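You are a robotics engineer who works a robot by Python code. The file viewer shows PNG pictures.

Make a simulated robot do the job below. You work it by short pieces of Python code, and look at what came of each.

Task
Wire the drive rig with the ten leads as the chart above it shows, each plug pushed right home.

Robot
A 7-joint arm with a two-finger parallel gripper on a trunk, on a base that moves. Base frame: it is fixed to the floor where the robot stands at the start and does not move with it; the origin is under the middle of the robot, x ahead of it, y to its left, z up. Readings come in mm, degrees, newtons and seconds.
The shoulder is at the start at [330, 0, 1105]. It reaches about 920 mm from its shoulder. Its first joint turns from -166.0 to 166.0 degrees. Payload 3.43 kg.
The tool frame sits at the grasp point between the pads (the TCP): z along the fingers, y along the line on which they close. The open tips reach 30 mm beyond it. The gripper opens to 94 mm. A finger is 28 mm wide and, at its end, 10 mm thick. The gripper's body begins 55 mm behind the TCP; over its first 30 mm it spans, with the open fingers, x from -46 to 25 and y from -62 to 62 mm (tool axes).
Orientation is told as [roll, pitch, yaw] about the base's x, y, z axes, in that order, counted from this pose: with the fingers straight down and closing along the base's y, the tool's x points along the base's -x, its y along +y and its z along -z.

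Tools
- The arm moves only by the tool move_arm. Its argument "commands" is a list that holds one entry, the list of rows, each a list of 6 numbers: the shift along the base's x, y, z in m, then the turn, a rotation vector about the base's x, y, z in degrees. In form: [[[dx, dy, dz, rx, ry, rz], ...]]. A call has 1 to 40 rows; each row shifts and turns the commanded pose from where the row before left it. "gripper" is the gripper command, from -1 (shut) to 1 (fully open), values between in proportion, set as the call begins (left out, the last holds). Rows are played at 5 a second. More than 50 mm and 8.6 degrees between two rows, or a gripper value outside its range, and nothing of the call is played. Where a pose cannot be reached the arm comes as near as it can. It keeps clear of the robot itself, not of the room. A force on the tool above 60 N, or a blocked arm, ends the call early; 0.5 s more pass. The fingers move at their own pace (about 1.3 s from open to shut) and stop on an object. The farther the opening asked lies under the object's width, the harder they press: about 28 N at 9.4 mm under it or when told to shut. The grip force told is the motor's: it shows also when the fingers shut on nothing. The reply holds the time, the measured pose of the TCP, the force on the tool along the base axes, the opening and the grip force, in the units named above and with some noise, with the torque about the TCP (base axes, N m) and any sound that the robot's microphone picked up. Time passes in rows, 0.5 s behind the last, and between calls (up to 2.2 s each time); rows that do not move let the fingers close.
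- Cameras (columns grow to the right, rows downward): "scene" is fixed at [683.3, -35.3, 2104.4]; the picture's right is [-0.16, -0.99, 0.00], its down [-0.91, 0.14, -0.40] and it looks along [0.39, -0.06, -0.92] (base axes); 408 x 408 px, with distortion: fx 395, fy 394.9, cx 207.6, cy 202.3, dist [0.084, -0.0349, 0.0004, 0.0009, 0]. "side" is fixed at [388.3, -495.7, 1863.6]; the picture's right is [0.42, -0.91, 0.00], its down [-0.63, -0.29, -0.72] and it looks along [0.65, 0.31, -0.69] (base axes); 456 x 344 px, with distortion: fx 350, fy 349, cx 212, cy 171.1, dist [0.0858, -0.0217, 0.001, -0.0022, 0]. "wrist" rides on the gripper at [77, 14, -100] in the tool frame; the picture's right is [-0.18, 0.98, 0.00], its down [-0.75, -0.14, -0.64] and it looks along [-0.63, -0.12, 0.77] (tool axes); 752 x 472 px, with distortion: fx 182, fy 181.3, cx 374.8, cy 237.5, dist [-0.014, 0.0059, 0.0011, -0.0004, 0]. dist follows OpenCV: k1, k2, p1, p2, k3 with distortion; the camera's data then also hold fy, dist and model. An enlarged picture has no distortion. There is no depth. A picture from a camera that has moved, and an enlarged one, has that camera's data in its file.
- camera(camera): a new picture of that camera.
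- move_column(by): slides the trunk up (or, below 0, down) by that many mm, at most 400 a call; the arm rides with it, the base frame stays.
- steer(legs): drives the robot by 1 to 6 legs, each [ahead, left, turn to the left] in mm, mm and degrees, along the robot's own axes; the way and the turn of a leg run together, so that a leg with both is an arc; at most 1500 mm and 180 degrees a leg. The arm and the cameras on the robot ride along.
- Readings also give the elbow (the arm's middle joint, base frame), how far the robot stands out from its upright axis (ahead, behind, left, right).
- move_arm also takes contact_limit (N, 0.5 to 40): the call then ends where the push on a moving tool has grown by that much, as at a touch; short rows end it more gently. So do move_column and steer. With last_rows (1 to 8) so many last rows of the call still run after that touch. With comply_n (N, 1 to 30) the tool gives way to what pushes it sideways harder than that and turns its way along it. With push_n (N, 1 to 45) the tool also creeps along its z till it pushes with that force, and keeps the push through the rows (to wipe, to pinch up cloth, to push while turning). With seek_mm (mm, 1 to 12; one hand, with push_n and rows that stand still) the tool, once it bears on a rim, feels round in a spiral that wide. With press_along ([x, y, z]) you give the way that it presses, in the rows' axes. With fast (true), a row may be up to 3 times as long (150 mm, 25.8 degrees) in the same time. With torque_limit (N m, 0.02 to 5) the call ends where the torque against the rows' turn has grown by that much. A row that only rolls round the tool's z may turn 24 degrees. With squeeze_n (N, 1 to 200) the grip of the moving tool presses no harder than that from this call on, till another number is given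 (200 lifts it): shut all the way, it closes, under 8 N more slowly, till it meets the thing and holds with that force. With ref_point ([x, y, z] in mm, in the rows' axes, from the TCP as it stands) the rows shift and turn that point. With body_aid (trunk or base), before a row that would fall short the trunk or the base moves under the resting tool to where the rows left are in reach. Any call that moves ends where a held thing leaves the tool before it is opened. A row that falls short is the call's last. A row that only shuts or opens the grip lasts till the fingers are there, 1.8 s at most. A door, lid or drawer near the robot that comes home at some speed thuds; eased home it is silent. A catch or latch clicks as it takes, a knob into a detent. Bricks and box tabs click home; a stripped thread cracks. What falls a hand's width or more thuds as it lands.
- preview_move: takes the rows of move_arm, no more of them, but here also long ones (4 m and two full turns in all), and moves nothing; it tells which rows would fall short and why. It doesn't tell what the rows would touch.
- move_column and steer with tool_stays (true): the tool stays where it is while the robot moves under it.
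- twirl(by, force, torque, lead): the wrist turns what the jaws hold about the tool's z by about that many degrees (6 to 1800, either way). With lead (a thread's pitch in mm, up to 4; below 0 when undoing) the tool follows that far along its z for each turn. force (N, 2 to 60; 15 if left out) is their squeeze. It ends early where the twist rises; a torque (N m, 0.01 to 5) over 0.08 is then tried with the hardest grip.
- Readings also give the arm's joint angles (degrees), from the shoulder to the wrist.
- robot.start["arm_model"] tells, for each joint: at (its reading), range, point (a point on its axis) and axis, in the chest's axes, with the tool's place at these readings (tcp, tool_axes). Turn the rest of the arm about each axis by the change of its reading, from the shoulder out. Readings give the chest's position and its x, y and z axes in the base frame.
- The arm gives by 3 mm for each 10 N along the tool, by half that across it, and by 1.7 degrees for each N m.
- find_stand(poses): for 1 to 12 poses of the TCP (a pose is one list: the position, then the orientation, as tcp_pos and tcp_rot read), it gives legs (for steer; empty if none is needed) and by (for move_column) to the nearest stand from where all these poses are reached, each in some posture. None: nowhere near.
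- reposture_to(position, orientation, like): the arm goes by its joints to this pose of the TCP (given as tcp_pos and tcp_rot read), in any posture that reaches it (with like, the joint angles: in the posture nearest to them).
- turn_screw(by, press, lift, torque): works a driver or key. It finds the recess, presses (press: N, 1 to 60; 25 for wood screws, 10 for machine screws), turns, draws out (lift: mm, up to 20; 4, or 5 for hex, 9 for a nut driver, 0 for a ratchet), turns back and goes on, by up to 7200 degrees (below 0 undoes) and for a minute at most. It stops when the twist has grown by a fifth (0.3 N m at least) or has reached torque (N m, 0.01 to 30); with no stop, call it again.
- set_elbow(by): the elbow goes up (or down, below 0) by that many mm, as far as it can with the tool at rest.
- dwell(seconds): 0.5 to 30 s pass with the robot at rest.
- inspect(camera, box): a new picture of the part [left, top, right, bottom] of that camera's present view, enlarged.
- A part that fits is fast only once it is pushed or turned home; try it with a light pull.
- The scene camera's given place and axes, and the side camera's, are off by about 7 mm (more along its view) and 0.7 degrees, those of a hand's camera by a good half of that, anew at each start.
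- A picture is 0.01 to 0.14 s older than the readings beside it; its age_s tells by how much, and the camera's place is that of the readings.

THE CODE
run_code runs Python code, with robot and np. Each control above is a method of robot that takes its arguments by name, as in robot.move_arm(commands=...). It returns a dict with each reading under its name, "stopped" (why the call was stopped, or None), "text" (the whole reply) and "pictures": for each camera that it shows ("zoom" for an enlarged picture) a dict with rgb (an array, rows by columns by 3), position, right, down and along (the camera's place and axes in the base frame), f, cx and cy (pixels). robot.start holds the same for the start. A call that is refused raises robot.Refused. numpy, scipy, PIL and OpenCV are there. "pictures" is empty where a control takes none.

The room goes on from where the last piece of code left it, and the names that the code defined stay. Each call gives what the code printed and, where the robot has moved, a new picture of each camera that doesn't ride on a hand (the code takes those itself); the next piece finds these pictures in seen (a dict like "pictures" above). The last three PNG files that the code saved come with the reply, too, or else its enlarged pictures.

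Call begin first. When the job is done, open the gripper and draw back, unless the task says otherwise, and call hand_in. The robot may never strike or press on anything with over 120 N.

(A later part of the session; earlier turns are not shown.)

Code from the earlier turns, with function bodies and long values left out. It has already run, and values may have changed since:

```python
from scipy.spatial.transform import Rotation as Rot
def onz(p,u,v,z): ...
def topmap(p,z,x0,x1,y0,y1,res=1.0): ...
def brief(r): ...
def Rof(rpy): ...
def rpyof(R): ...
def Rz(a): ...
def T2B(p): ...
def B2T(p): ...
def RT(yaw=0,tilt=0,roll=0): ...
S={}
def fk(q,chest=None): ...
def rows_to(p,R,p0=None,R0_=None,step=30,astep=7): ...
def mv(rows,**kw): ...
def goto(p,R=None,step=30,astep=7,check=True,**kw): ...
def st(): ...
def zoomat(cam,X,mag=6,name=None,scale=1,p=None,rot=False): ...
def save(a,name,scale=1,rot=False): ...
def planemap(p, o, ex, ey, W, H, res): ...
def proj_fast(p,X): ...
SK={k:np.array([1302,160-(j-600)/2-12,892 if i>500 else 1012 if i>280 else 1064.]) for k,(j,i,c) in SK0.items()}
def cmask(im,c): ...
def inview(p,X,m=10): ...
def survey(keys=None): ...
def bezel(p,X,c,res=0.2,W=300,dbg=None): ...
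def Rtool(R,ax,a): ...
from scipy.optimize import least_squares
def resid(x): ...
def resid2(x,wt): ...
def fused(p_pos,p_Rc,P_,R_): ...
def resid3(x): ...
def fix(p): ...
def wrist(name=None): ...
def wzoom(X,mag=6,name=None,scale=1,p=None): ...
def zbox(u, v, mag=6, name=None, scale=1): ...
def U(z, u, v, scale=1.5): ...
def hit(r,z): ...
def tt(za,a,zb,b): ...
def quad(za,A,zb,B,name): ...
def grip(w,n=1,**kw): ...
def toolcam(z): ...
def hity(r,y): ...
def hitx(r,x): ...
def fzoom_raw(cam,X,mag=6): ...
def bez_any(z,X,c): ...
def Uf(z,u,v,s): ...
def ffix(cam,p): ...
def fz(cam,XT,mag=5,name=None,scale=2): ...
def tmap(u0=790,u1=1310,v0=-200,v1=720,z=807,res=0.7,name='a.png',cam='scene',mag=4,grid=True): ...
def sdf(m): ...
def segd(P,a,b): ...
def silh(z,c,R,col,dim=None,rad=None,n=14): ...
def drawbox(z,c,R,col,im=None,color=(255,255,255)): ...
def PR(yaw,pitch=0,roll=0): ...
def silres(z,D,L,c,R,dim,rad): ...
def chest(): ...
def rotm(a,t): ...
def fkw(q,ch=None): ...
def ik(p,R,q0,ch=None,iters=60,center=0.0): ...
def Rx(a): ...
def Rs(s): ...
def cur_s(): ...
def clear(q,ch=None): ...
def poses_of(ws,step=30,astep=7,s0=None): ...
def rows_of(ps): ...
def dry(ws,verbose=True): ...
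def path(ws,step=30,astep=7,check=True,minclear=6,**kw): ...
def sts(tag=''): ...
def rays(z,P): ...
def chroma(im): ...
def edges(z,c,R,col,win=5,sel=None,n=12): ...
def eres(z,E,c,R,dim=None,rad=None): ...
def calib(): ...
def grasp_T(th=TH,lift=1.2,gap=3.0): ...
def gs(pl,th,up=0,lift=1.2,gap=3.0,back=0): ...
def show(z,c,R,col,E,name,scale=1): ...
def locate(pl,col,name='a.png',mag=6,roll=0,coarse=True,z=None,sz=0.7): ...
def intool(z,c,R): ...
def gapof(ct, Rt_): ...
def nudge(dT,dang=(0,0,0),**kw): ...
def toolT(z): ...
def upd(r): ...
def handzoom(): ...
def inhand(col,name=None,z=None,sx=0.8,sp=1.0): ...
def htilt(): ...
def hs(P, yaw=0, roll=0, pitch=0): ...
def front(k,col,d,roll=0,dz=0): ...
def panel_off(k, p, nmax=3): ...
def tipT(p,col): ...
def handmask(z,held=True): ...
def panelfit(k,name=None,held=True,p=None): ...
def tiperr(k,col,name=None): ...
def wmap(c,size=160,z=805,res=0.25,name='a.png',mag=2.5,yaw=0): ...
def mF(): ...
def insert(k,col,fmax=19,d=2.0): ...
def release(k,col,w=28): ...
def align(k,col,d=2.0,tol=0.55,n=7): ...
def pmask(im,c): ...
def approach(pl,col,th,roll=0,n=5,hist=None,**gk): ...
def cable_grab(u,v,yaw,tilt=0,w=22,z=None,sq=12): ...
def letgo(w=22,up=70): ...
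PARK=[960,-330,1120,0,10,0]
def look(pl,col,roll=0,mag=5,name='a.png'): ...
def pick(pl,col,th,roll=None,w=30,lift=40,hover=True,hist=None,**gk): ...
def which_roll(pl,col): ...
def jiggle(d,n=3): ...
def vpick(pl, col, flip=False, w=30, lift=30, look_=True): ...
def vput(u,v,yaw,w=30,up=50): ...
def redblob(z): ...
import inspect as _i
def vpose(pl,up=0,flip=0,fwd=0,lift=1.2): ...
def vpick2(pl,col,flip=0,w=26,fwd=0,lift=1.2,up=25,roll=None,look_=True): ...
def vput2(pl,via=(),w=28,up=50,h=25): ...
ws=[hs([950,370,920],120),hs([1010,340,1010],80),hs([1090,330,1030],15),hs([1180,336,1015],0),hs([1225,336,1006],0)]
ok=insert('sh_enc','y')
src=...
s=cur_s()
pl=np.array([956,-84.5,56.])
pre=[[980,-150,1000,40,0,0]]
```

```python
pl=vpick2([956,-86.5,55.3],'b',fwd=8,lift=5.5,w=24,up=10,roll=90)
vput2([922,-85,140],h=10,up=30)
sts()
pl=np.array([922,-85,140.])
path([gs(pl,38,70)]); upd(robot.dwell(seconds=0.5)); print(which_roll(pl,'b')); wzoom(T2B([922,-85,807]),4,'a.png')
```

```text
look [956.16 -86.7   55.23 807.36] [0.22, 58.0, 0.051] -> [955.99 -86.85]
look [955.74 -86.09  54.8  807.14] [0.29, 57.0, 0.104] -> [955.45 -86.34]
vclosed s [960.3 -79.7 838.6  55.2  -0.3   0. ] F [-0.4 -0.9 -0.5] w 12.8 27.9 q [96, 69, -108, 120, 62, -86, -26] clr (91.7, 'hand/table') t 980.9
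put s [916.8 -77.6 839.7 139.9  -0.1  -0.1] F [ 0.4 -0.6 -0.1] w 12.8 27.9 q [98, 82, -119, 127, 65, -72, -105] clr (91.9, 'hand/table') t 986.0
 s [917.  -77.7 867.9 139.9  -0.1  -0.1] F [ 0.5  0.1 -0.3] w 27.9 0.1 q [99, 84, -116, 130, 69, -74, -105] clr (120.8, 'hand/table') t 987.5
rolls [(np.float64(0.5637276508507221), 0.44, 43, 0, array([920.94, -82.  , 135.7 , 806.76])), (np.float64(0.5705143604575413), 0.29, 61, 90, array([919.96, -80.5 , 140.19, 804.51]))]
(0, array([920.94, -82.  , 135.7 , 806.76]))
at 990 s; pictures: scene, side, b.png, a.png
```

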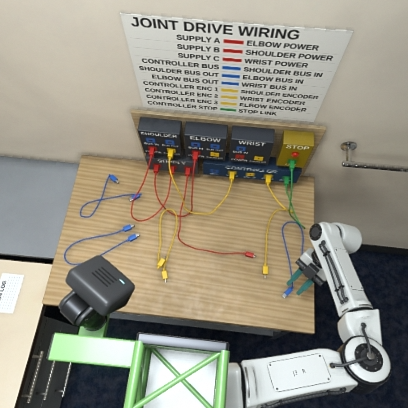

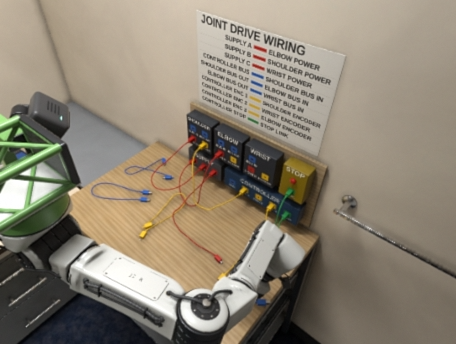

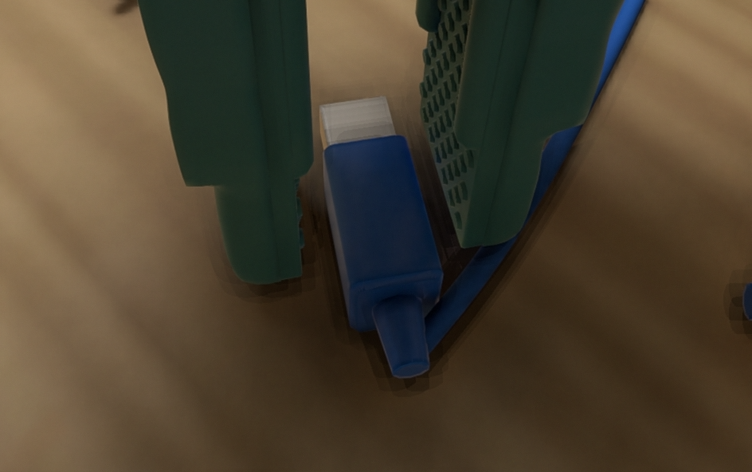

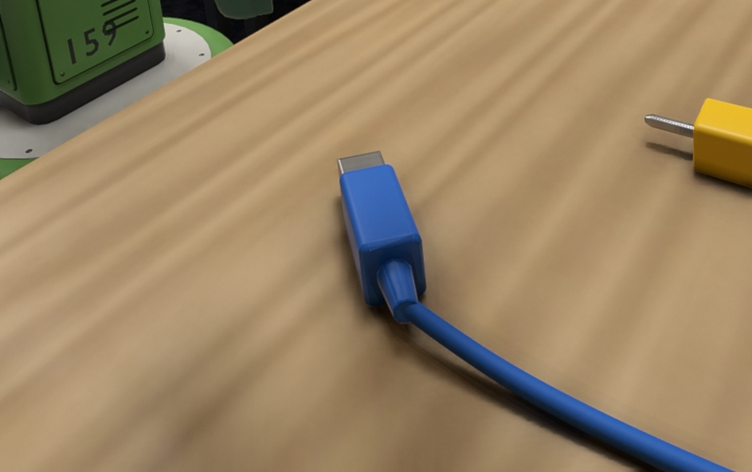

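```python
pl=np.array([921,-82.5,140.])
pl=pick(pl,'b',40,roll=90,gap=4.0)
ws=[hs([940,-60,920],130),hs([1000,20,1000],80),hs([1080,130,1010],25),hs([1150,190,950],0),hs([1215,195,897],0)]
dry(ws+[front('bus','b',0)])
```

```text
look [920.72 -81.91 140.22 805.45] [0.22, 61.0, 0.106] -> [922.78 -84.1 ]
look [922.35 -82.87 139.67 806.8 ] [0.31, 59.0, 0.152] -> [923.78 -84.37]
plug [925.73 -86.08 135.63 808.21] [0.36, 49.0, 0.058] gap/lift/y [3.83, 8.85, -0.68] corr [ 0.42  0.2  -8.55] -0.8
plug [926.47 -85.44 134.79 808.91] [0.36, 48.0, 0.07] gap/lift/y [4.88, 1.44, -1.04] corr [-0.15  1.09 -1.14] -0.9
plug [926.18 -85.25 134.04 809.17] [0.39, 46.0, 0.055] gap/lift/y [4.18, 0.38, -0.87] corr [ 0.3   0.55 -0.07] -0.7
closed s [938.6 -97.9 834.9 138.5  40.    0.1] F [ 0.6  0.6 -1.1] w 12.5 27.5 q [79, 79, -110, 86, 110, -95, -131] clr (42.5, 'hand/table') t 997.9
inhand [ 0.82  0.17 33.43 38.81] d [ 0.44  0.17  0.11 -1.22] n 51 good 27 gap 3.55
dry: q [50, 64, -99, 105, 28, -69, 64] err 0.1 clear (46.9, 'hand/rig') | every row is in reach
at 1000 s; pictures: scene, side, a.png, b.png
```

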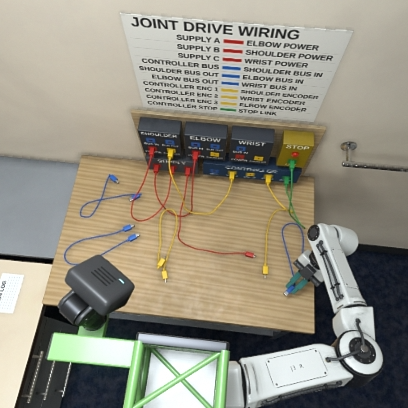

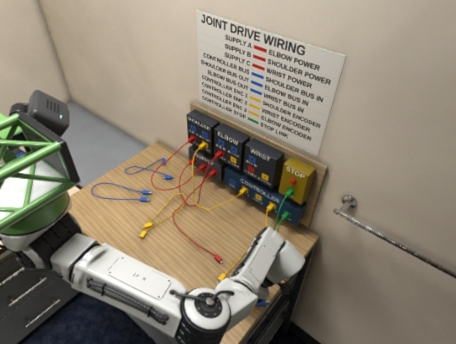

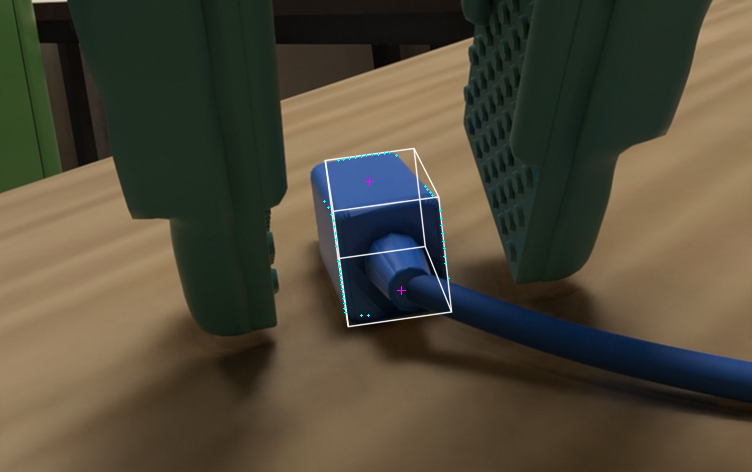

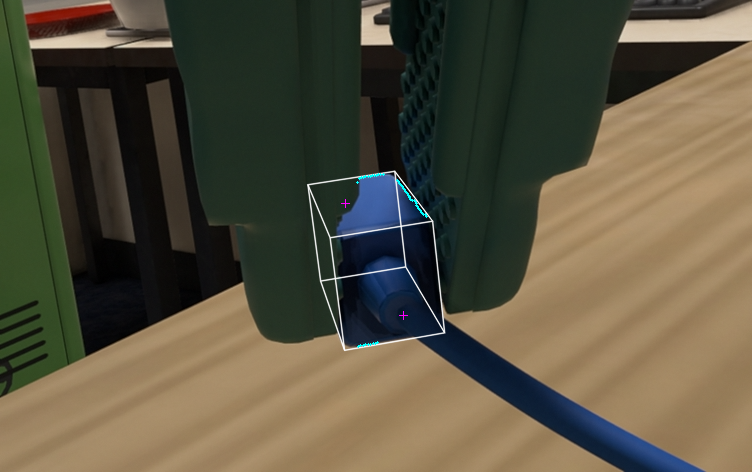

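```python
path(ws[:-1],step=20,astep=6); upd(robot.dwell(seconds=0.5)); sts()
S['ht']=inhand('b','b.png')
z=fz('side',[1150,190,950],6)
c=S['p']+S['R']@S['ht'][0]; R_=S['R']@S['ht'][1]
save(z['rgb'],'a.png',2)
tmap(name='c.png')
```

```text
s [1129.8  187.7  975.9   -0.    39.    -0. ] F [0.1 0.7 0.3] w 12.5 28.1 q [61, 80, -110, 132, 30, -74, 83] clr (162.6, 'hand/rig') t 1006.3
inhand [ 0.82  0.06 33.75 39.4 ] d [0.   0.06 0.32 0.59] n 27 good 12 gap 3.88
at 1006 s; pictures: scene, side, b.png, a.png, c.png
```

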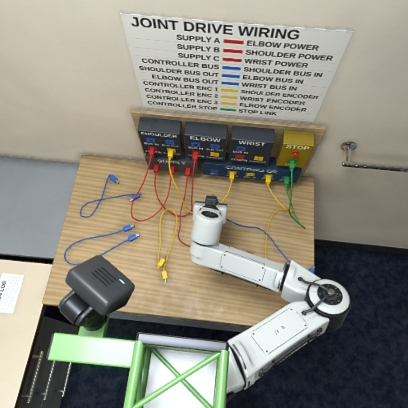

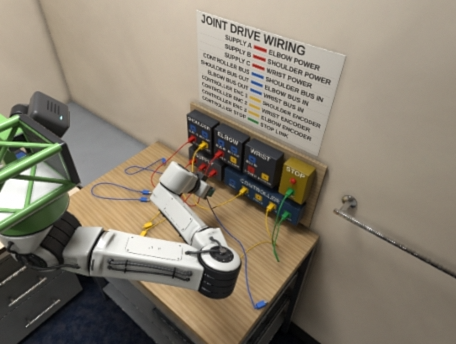

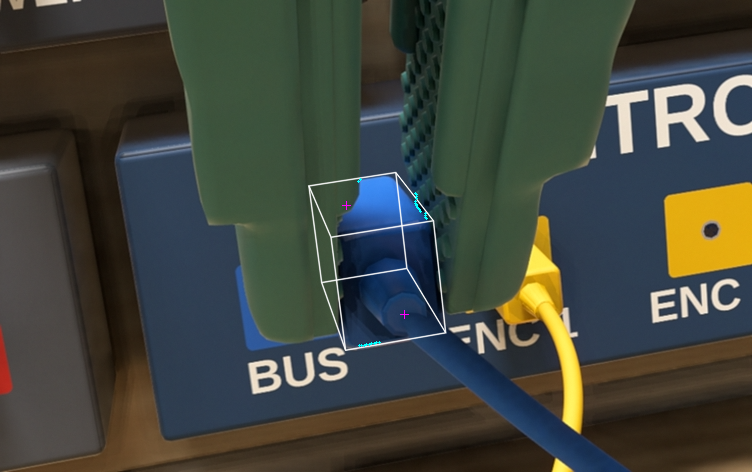

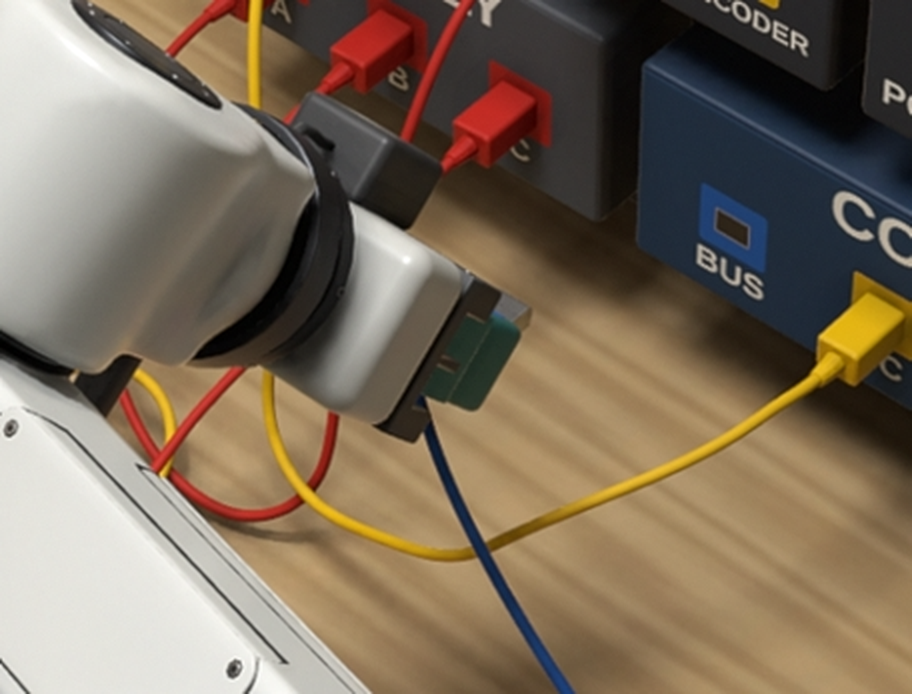

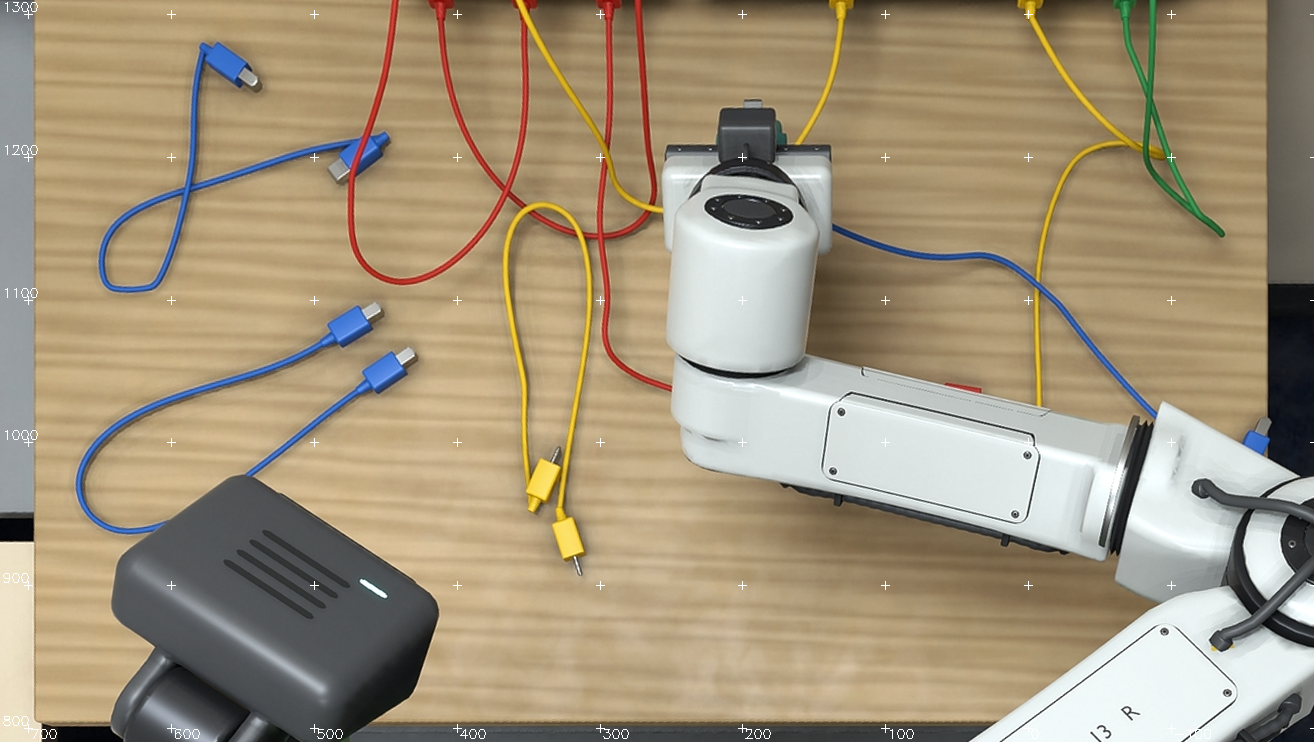

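```python
def mkht(x,roll): return np.array(x[:3],float),Rot.from_euler('y',x[3],degrees=True).as_matrix()@np.diag([-1.,1,-1])@Rx(roll)
S['ht']=mkht([0.82,0.12,33.55,39.0],90)
path([hs([1215,195,897],0)],step=14,contact_limit=6); path([front('bus','b',20)],step=10,contact_limit=6); upd(robot.dwell(seconds=0.5))
ok=insert('bus','b'); print(ok)
fz('side',SK['bus']+[-30,0,30],4,'b.png',2)
```

```text
tip err [-21.65   0.29  -0.43] ang [-0.1 -0.1 90. ] camcorr [-0.64 -0.08 -0.75] (88, 40, 47) F [-0.2  0.1 -0.2]
  tip err [-2.35 -1.25  1.03] ang [-0.  -0.1 90. ] camcorr [-0.21 -0.09 -0.35] (100, 48, 52) F [ 0.2  0.1 -0. ]
  tip err [-3.19 -1.33  0.44] ang [ 0.  -0.1 90. ] camcorr [-0.12 -0.12  0.31] (99, 46, 53) F [ 0.1 -0.2 -0. ]
  tip err [-2.46  0.7   0.42] ang [-0.  -0.1 90. ] camcorr [ 0.08  0.74 -0.24] (103, 50, 53) F [-0.  -0.3  0.1]
  tip err [-2.17 -0.34 -0.03] ang [-0. -0. 90.] camcorr [-0.02  0.96 -0.2 ] (101, 48, 53) F [-0.7 -0.6 -0.3]
  tip err [ 0.46 -0.37 -0.26] ang [-0.  -0.1 90. ] camcorr [-0.28  0.21  0.1 ] (103, 49, 54) F [-0.2  0.2 -0.1]
  tip err [ 1.81 -0.41  0.05] ang [ 0.1 -0.1 90. ] camcorr [-0.76  0.32  0.49] (104, 50, 54) F [-2.1  0.8  0.7]
  tip err [ 3.43 -0.41  0.11] ang [ 0.2 -0.3 90.1] camcorr [ 0.05 -0.14  0.27] (106, 52, 54) F [-5.1  1.4  0.8]
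  tip err [ 6.15 -0.31  0.06] ang [-0.  -0.2 90. ] camcorr [-0.3   0.76 -0.27] (106, 52, 54) F [-6.  -0.6  2.4]
  tip err [ 7.22 -0.1   0.07] ang [-0.1 -0.4 89.9] camcorr [-0.09  0.32  0.49] (106, 52, 54) F [-9.1 -1.2  3.7]
  tip err [ 9.53 -0.    0.27] ang [ 0.1 -0.3 90.2] camcorr [-0.02  0.19 -0.17] (106, 52, 42) F [-9.  -0.2  3.7]
  >> heard: snap
  tip err [12.02 -0.11  0.  ] ang [ 0.1 -0.5 90. ] camcorr [ 0.35 -0.   -0.44] (106, 52, 52) F [-9.   0.5  2.3]
  tip err [12.24 -0.11  0.06] ang [ 0. -1. 90.] camcorr [ 0.27 -0.02  0.27] (106, 52, 54) F [-14.9   0.2   0.6]
  tip err [12.3  -0.09  0.03] ang [-0. -1. 90.] camcorr [ 0.28 -0.03  0.27] (106, 52, 54) F [-17.9  -0.8   3. ]
  tip err [12.34  0.07  0.03] ang [-0.2 -1.5 89.9] camcorr [-0.28  0.38  0.73] (106, 52, 54) F [-26.4  -3.8   4.1]
snapped True depth 12.3 of 12.5
True
at 1028 s; pictures: scene, side, a.png, b.png
```

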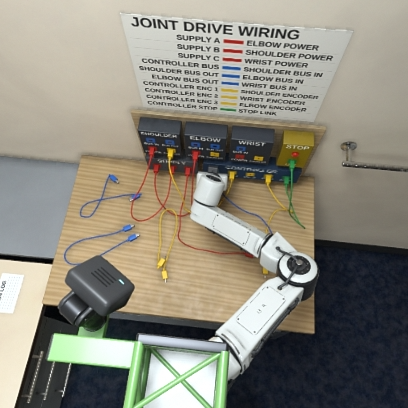

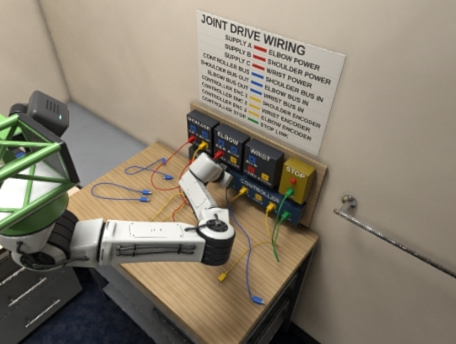

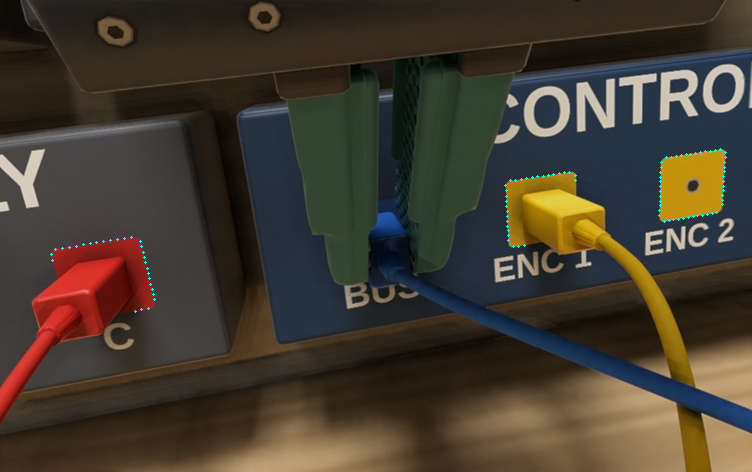

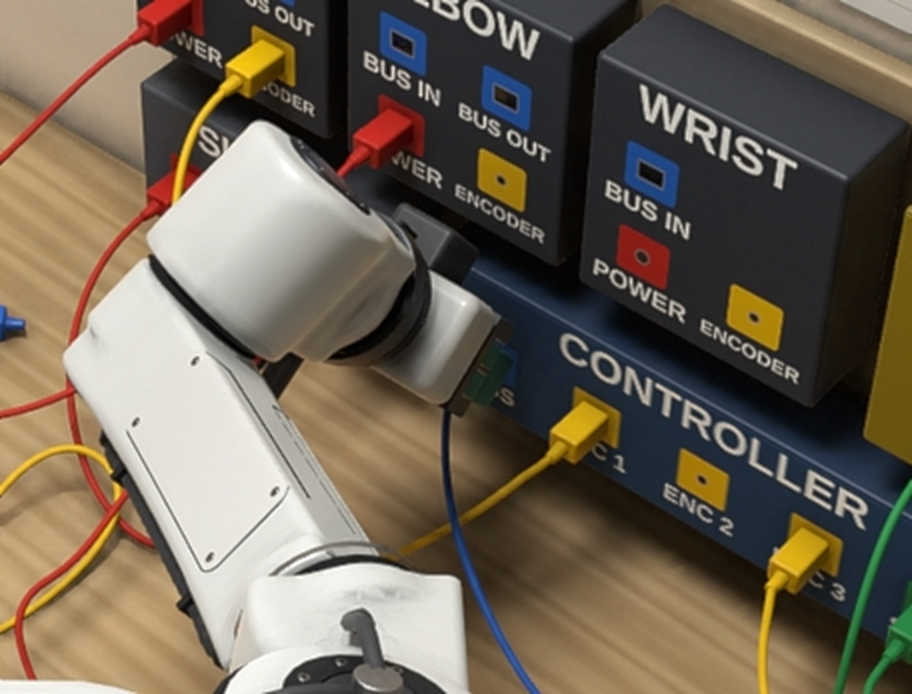

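```python
release('bus','b'); s=cur_s(); path([s+[-80,-15,70,0,0,0],[1080,0,1100,0,15,0],PARK+np.array([0,-40,0,0,0,0])]); tmap()
tmap(930,1090,-190,-30,res=0.2,mag=5,name='c.png')
```

```text
at 1040 s; pictures: scene, side, b.png, a.png, c.png
```

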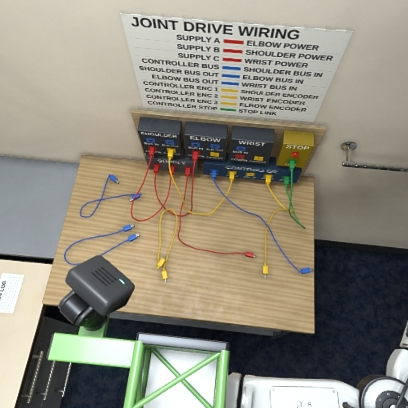

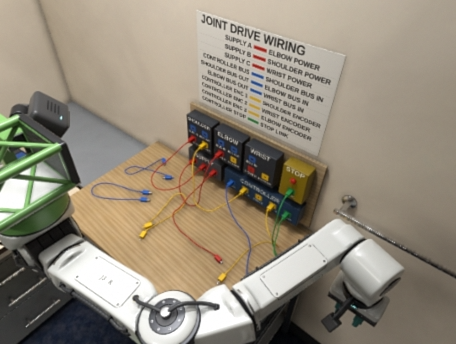

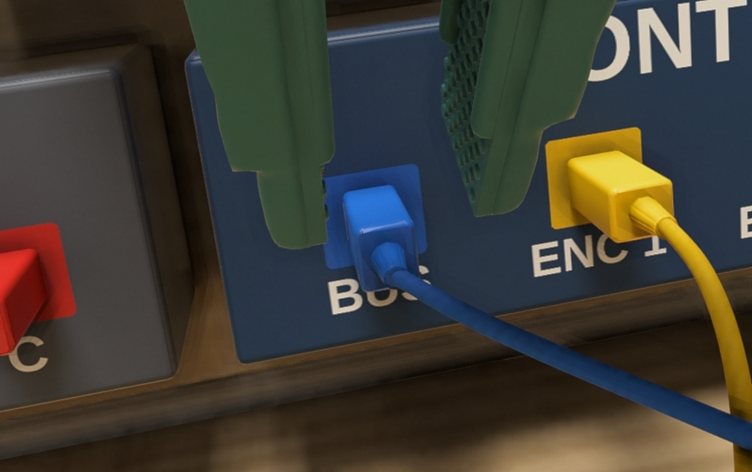

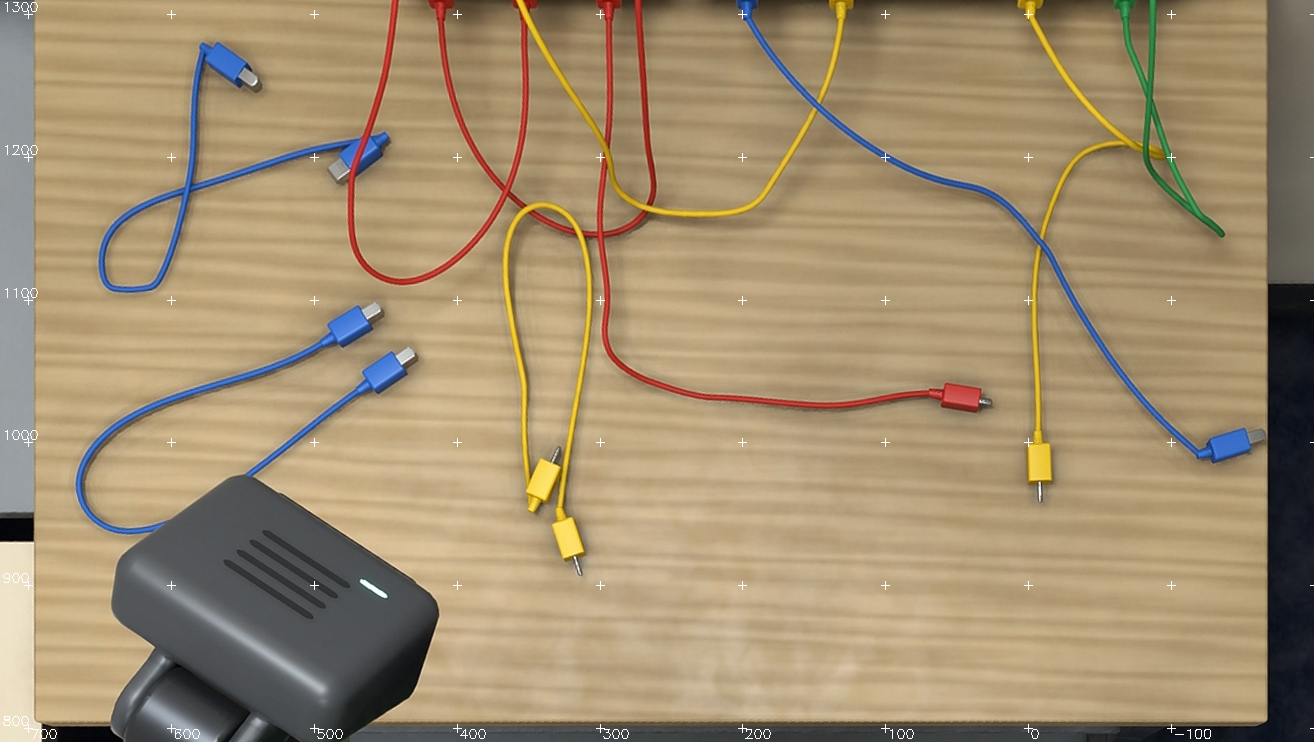

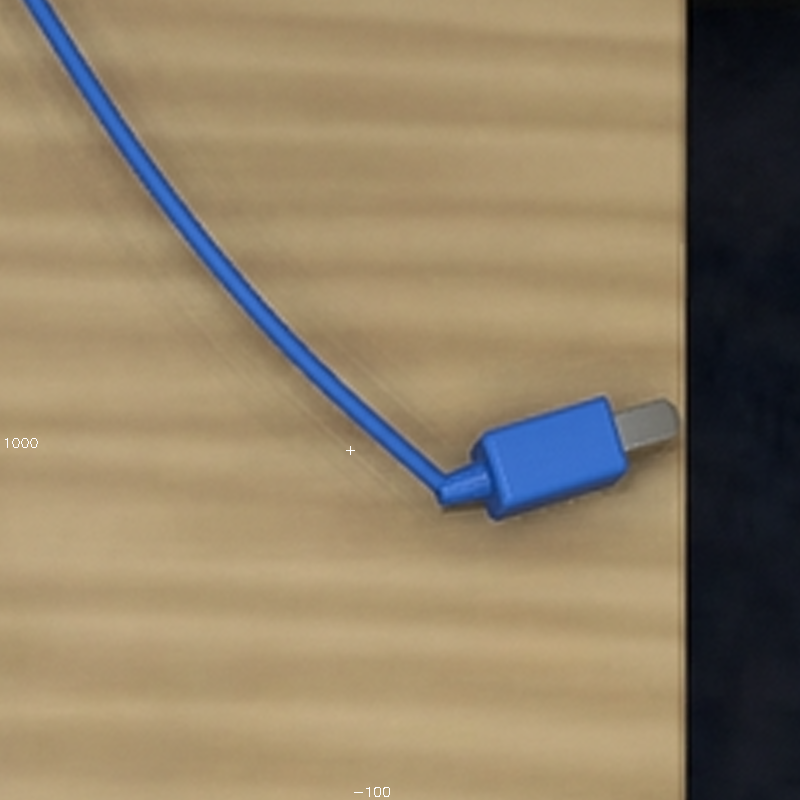

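```python
pl=np.array([998.5,-141,-73.])
ht_save=S['ht']
for th in (40,45):
    t,Rg=grasp_T(th,1.2,3.8)
    S['ht']=(Rg.T@(-t),Rg.T)
    print(th,S['ht'][0],htilt())
    for rl in (90,-90):
        dry([[990,-200,1020,-50,25,0],gs(pl,th,70),gs(pl,th,0),gs(pl,th,50),hs([1020,-60,950],-50),hs([1050,120,1020],-10,rl/3),hs([1090,300,1060],0,rl),hs([1180,396,1060],0,rl),front('sh_in','b',0,rl)])
S['ht']=ht_save
```

```text
40 [ 1.15  0.   33.74] 40.0
dry: q [45, 43, -78, 107, 50, -21, 86] err 40.3 clear (35.2, 'hand/table') | every row is in reach
dry: q [-16, 95, -140, 71, 52, -113, 50] err 27.7 clear (35.2, 'hand/table') | would fall short: row 11, 12, 14, 15, 16 (row 11: joint 4, 6 at its end (1 is at the shoulder); short by 83.0 mm and 22.0 degrees; another posture of the arm reaches the last pose; with body_aid the robot looks for a place from which the rows are in reach)
45 [ 2.69  0.   33.68] 45.00000000000001
dry: q [43, 38, -75, 108, 36, -24, 94] err 51.9 clear (23.0, 'hand/table') | every row is in reach
dry: q [-13, 96, -139, 77, 48, -112, 51] err 30.0 clear (23.0, 'hand/table') | would fall short: row 11, 12, 13, 14, 15, 16 (row 11: joint 4, 6 at its end (1 is at the shoulder); short by 85.0 mm and 23.0 degrees; another posture of the arm reaches the last pose; with body_aid the robot looks for a place from which the rows are in reach)
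at 1040 s; pictures: scene, side
```

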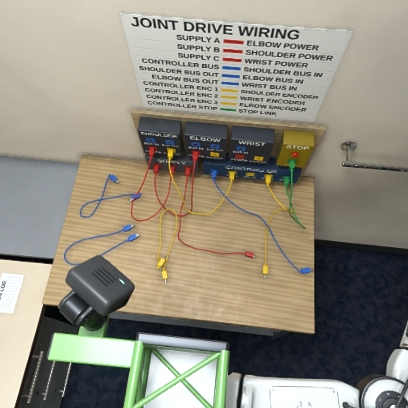

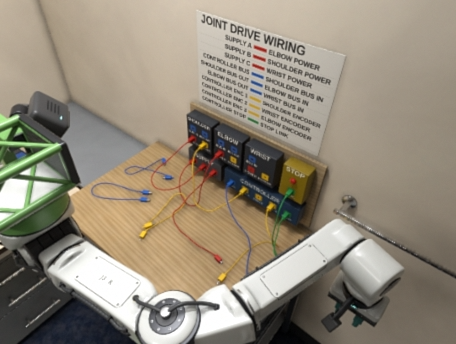

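```python
print([j['range'] for j in robot.start['arm_model']['joints']] if 'joints' in robot.start['arm_model'] else robot.start['arm_model'].keys())
def trace(ws):
    q=S['q'].copy(); s0=cur_s()
    for w in ws:
        w=np.array(w,float); n=int(max(np.linalg.norm(w[:3]-s0[:3])/30,np.abs(w[3:]-s0[3:]).max()/6))+1; em=0; worst=(1e9,'')
        for i in range(1,n+1):
            s=s0+(w-s0)*i/n; q,e=ik(T2B(s[:3]),Rs(s),q,iters=15,center=0.05); em=max(em,e); c=clear(q); worst=min(worst,c)
        print(w.round().astype(int).tolist(),q.round().astype(int).tolist(),round(em,1),worst); s0=w
th=42; rl=90
t,Rg=grasp_T(th,1.2,3.8); S['ht']=(Rg.T@(-t),Rg.T)
trace([[990,-200,1020,-50,25,0],gs(pl,th,70),gs(pl,th,0),gs(pl,th,50),hs([1020,-60,950],-50),hs([1050,120,1020],-10,rl/3),hs([1090,300,1060],0,rl),hs([1180,396,1060],0,rl),front('sh_in','b',0,rl)])
S['ht']=ht_save
```

```text
dict_keys(['at', 'range', 'point', 'axis', 'slides', 'tcp', 'tool_axes'])
[990, -200, 1020, -50, 25, 0] [101, 88, -97, 124, 60, -78, 77] 0.0 (244.0, 'hand/rail')
[993, -121, 903, -73, 42, 0] [91, 71, -118, 126, 20, -99, 116] 0.0 (100.4, 'hand/table')
[993, -121, 833, -73, 42, 0] [93, 59, -120, 117, 9, -95, 110] 0.0 (30.4, 'hand/table')
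[993, -121, 883, -73, 42, 0] [94, 59, -114, 122, 11, -101, 105] 0.0 (55.4, 'hand/table')
[1006, -44, 976, -50, 42, 0] [92, 66, -110, 140, 18, -103, 94] 0.0 (99.0, 'hand/table')
[1027, 111, 1043, -10, 42, 30] [97, 65, -102, 147, 38, -65, 79] 46.1 (184.2, 'hand/table')
[1069, 274, 1060, 0, 42, 90] [93, 37, -108, 141, 50, -31, 82] 42.1 (116.8, 'fore/table')
[1159, 370, 1060, 0, 42, 90] [56, 30, -84, 125, 36, -33, 90] 0.0 (50.2, 'elbow/table')
[1246, 370, 1053, 0, 42, 90] [44, 41, -76, 108, 45, -23, 89] 0.0 (51.9, 'hand/rig')
at 1040 s; pictures: none, as the robot has not moved
```

```python
src=_i.getsource(pmask).replace("(H>100)&(H<120)&(Sa>90)&(V>35)","(H>100)&(H<128)&(Sa>55)&(V>22)")
exec(src)
path([[990,-200,1020,-50,25,0],gs(pl,42,100)])
pl=pick(pl,'b',42,roll=0,gap=4.0,w=28)
ws=[hs([1020,-70,940],-55),hs([1090,60,1020],-15),hs([1140,220,1080],0,20),hs([1160,340,1085],0,65),hs([1185,396,1070],0,90)]
trace(ws+[front('sh_in','b',0,90)])
```

```text
look [ 998.27 -138.43  -72.92  807.65] [0.19, 62.0, 0.094] -> [ 998.42 -139.38]
look [ 999.08 -139.5   -73.06  806.53] [0.33, 58.0, 0.203] -> [ 998.96 -138.79]
plug [ 999.07 -141.67  -74.29  805.89] [0.36, 52.0, 0.086] gap/lift/y [4.75, 8.83, 1.02] corr [ 1.15 -0.55 -7.6 ] -0.0
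plug [ 997.31 -137.56  -77.11  807.63] [0.38, 43.0, 0.045] gap/lift/y [4.22, 2.22, -0.68] corr [-0.42 -0.4  -0.98] -0.6
closed s [ 992.3 -118.6  834.4  -73.2   42.2   -0.1] F [0.5 0.5 0.3] w 14.8 28.2 q [87, 71, -128, 118, 17, -92, 124] clr (30.7, 'hand/table') t 1050.5
inhand [ 2.07  0.16 34.55 40.84] d [-0.15  0.16 -0.24 -1.42] n 58 good 35 gap 3.76
[1008, -53, 967, -55, 41, 0] [88, 76, -115, 138, 24, -98, 108] 0.0 (94.6, 'hand/table')
[1070, 65, 1047, -15, 41, 0] [80, 85, -104, 144, 35, -81, 85] 0.0 (178.8, 'hand/table')
[1119, 210, 1106, 0, 41, 20] [66, 81, -89, 140, 49, -70, 85] 0.0 (187.0, 'hand/rig')
[1139, 315, 1096, 0, 41, 65] [62, 52, -87, 134, 39, -49, 94] 0.0 (138.9, 'elbow/table')
[1164, 369, 1070, 0, 41, 90] [56, 34, -85, 124, 37, -30, 93] 0.0 (64.9, 'elbow/table')
[1246, 368, 1053, 0, 41, 90] [46, 44, -80, 107, 46, -19, 90] 0.0 (50.2, 'hand/rig')
at 1052 s; pictures: scene, side, a.png, b.png
```

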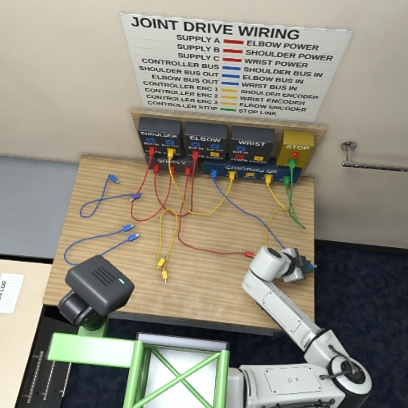

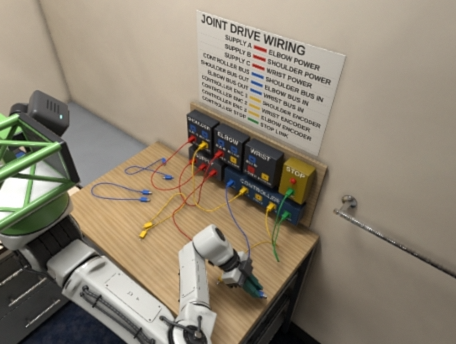

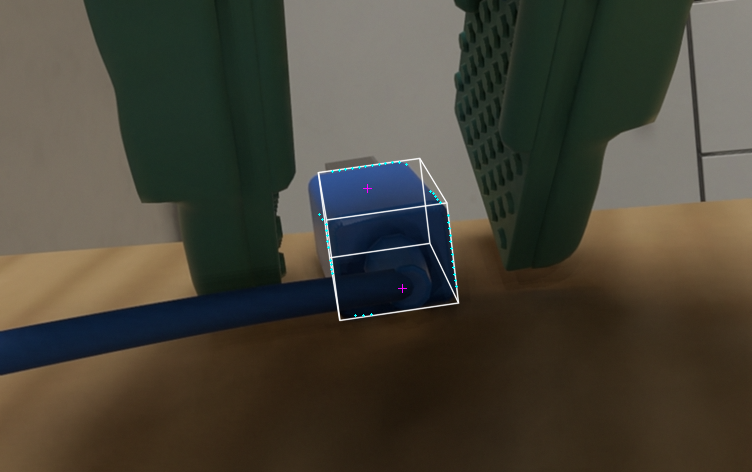

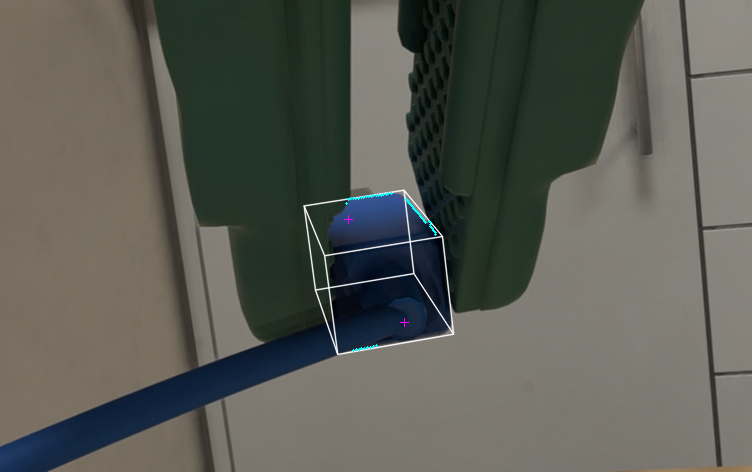

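```python
path(ws[:3],step=22,astep=6); sts()
path(ws[3:4],step=20,astep=6); sts()
path(ws[4:],step=15,astep=5); upd(robot.dwell(seconds=0.5)); sts()
h0=S['ht']; print(inhand('b','b.png')[0]); wrist('a.png'); fz('side',[1200,330,1030],3,'c.png',2)
```

```text
s [1115.9  208.8 1106.1    0.1   41.2   20.1] F [ 0.4 -0.5 -0.9] w 14.8 28.6 q [68, 88, -94, 140, 47, -63, 91] clr (190.2, 'hand/rig') t 1057.0
 s [1141.5  316.6 1096.3   -0.5   40.1   65.2] F [0.4 0.7 0.1] w 14.8 27.6 q [62, 58, -91, 133, 37, -44, 102] clr (155.4, 'hand/rig') t 1059.1
 s [1166.1  368.3 1069.7   49.2   90.    89.7] F [ 0.9 -0.1 -0.5] w 14.8 27.9 q [57, 39, -89, 123, 31, -26, 101] clr (76.0, 'elbow/table') t 1061.1
inhand [ 2.02  0.13 34.64 40.54] d [-0.06  0.13  0.09 -0.3 ] n 46 good 22 gap 3.79
[ 2.02  0.13 34.64]
at 1061 s; pictures: scene, side, b.png, a.png, c.png
```

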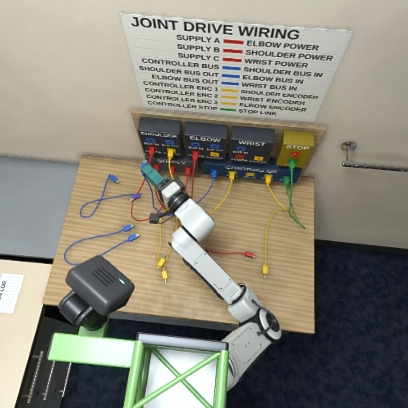

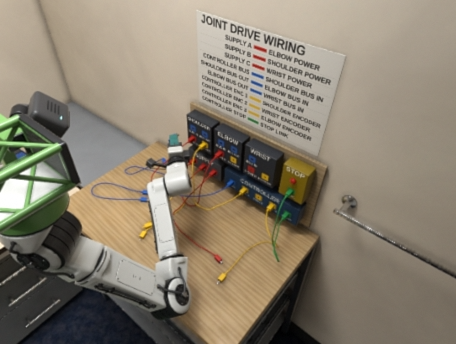

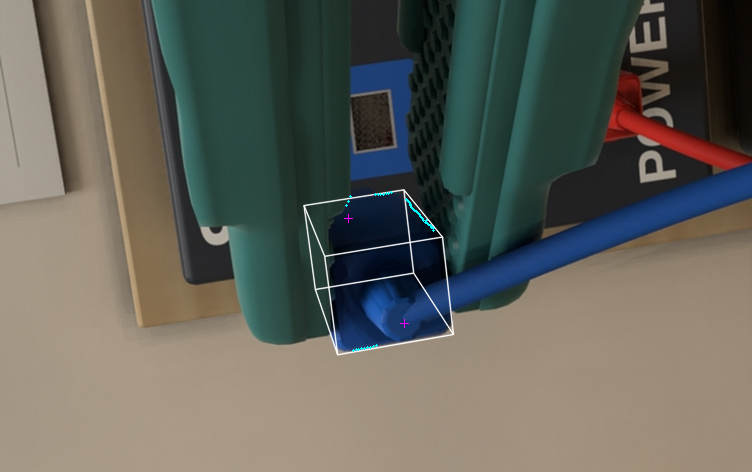

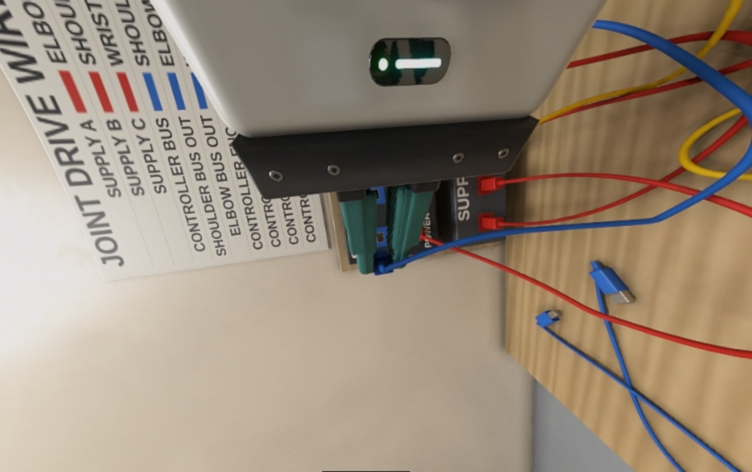

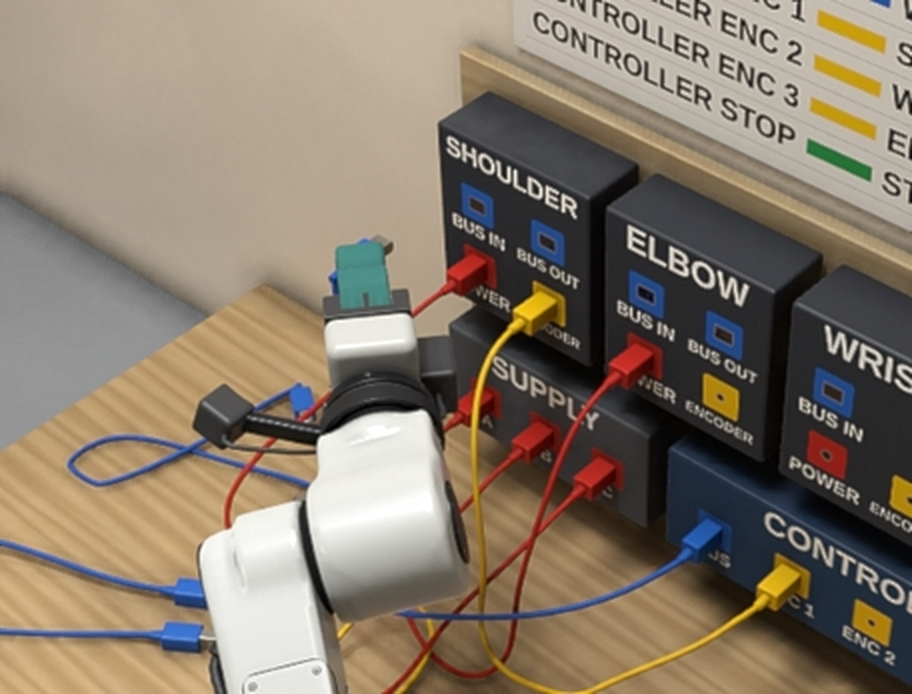

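```python
def cur_s():
    s0=S['s'][3:]
    f=lambda a:np.r_[Rot.from_matrix(Rs(np.r_[0,0,0,a])@S['R'].T).as_rotvec(),np.radians(a[1]-s0[1])*0.08]
    return np.r_[B2T(S['p']),least_squares(f,s0).x]
S['s']=np.r_[S['s'][:3],0,htilt(),90]
print(cur_s())
path([front('sh_in','b',45,90)+[0,0,4,0,0,0],front('sh_in','b',20,90)],step=10,contact_limit=5); upd(robot.dwell(seconds=0.5)); sts()
tiperr('sh_in','b','a.png'); fz('side',[1260,330,1030],4,'c.png',2); fz('scene',[1260,330,1030],4,'b.png',2)
```

```text
[1166.05  368.3  1069.7     0.13   40.96   89.8 ]
 s [1225.7  366.9 1053.6    0.1   41.    89.8] F [-0.7  0.6 -0.2] w 14.8 28.6 q [49, 45, -85, 111, 38, -18, 99] clr (71.4, 'hand/rig') t 1064.8
  tip err [-20.82  -1.78   0.78] ang [-0.   0.2 89.8] camcorr [0. 0. 0.] (3, 0, 0) F [ 0.2 -0.2 -0. ]
at 1065 s; pictures: scene, side, c.png, b.png
```

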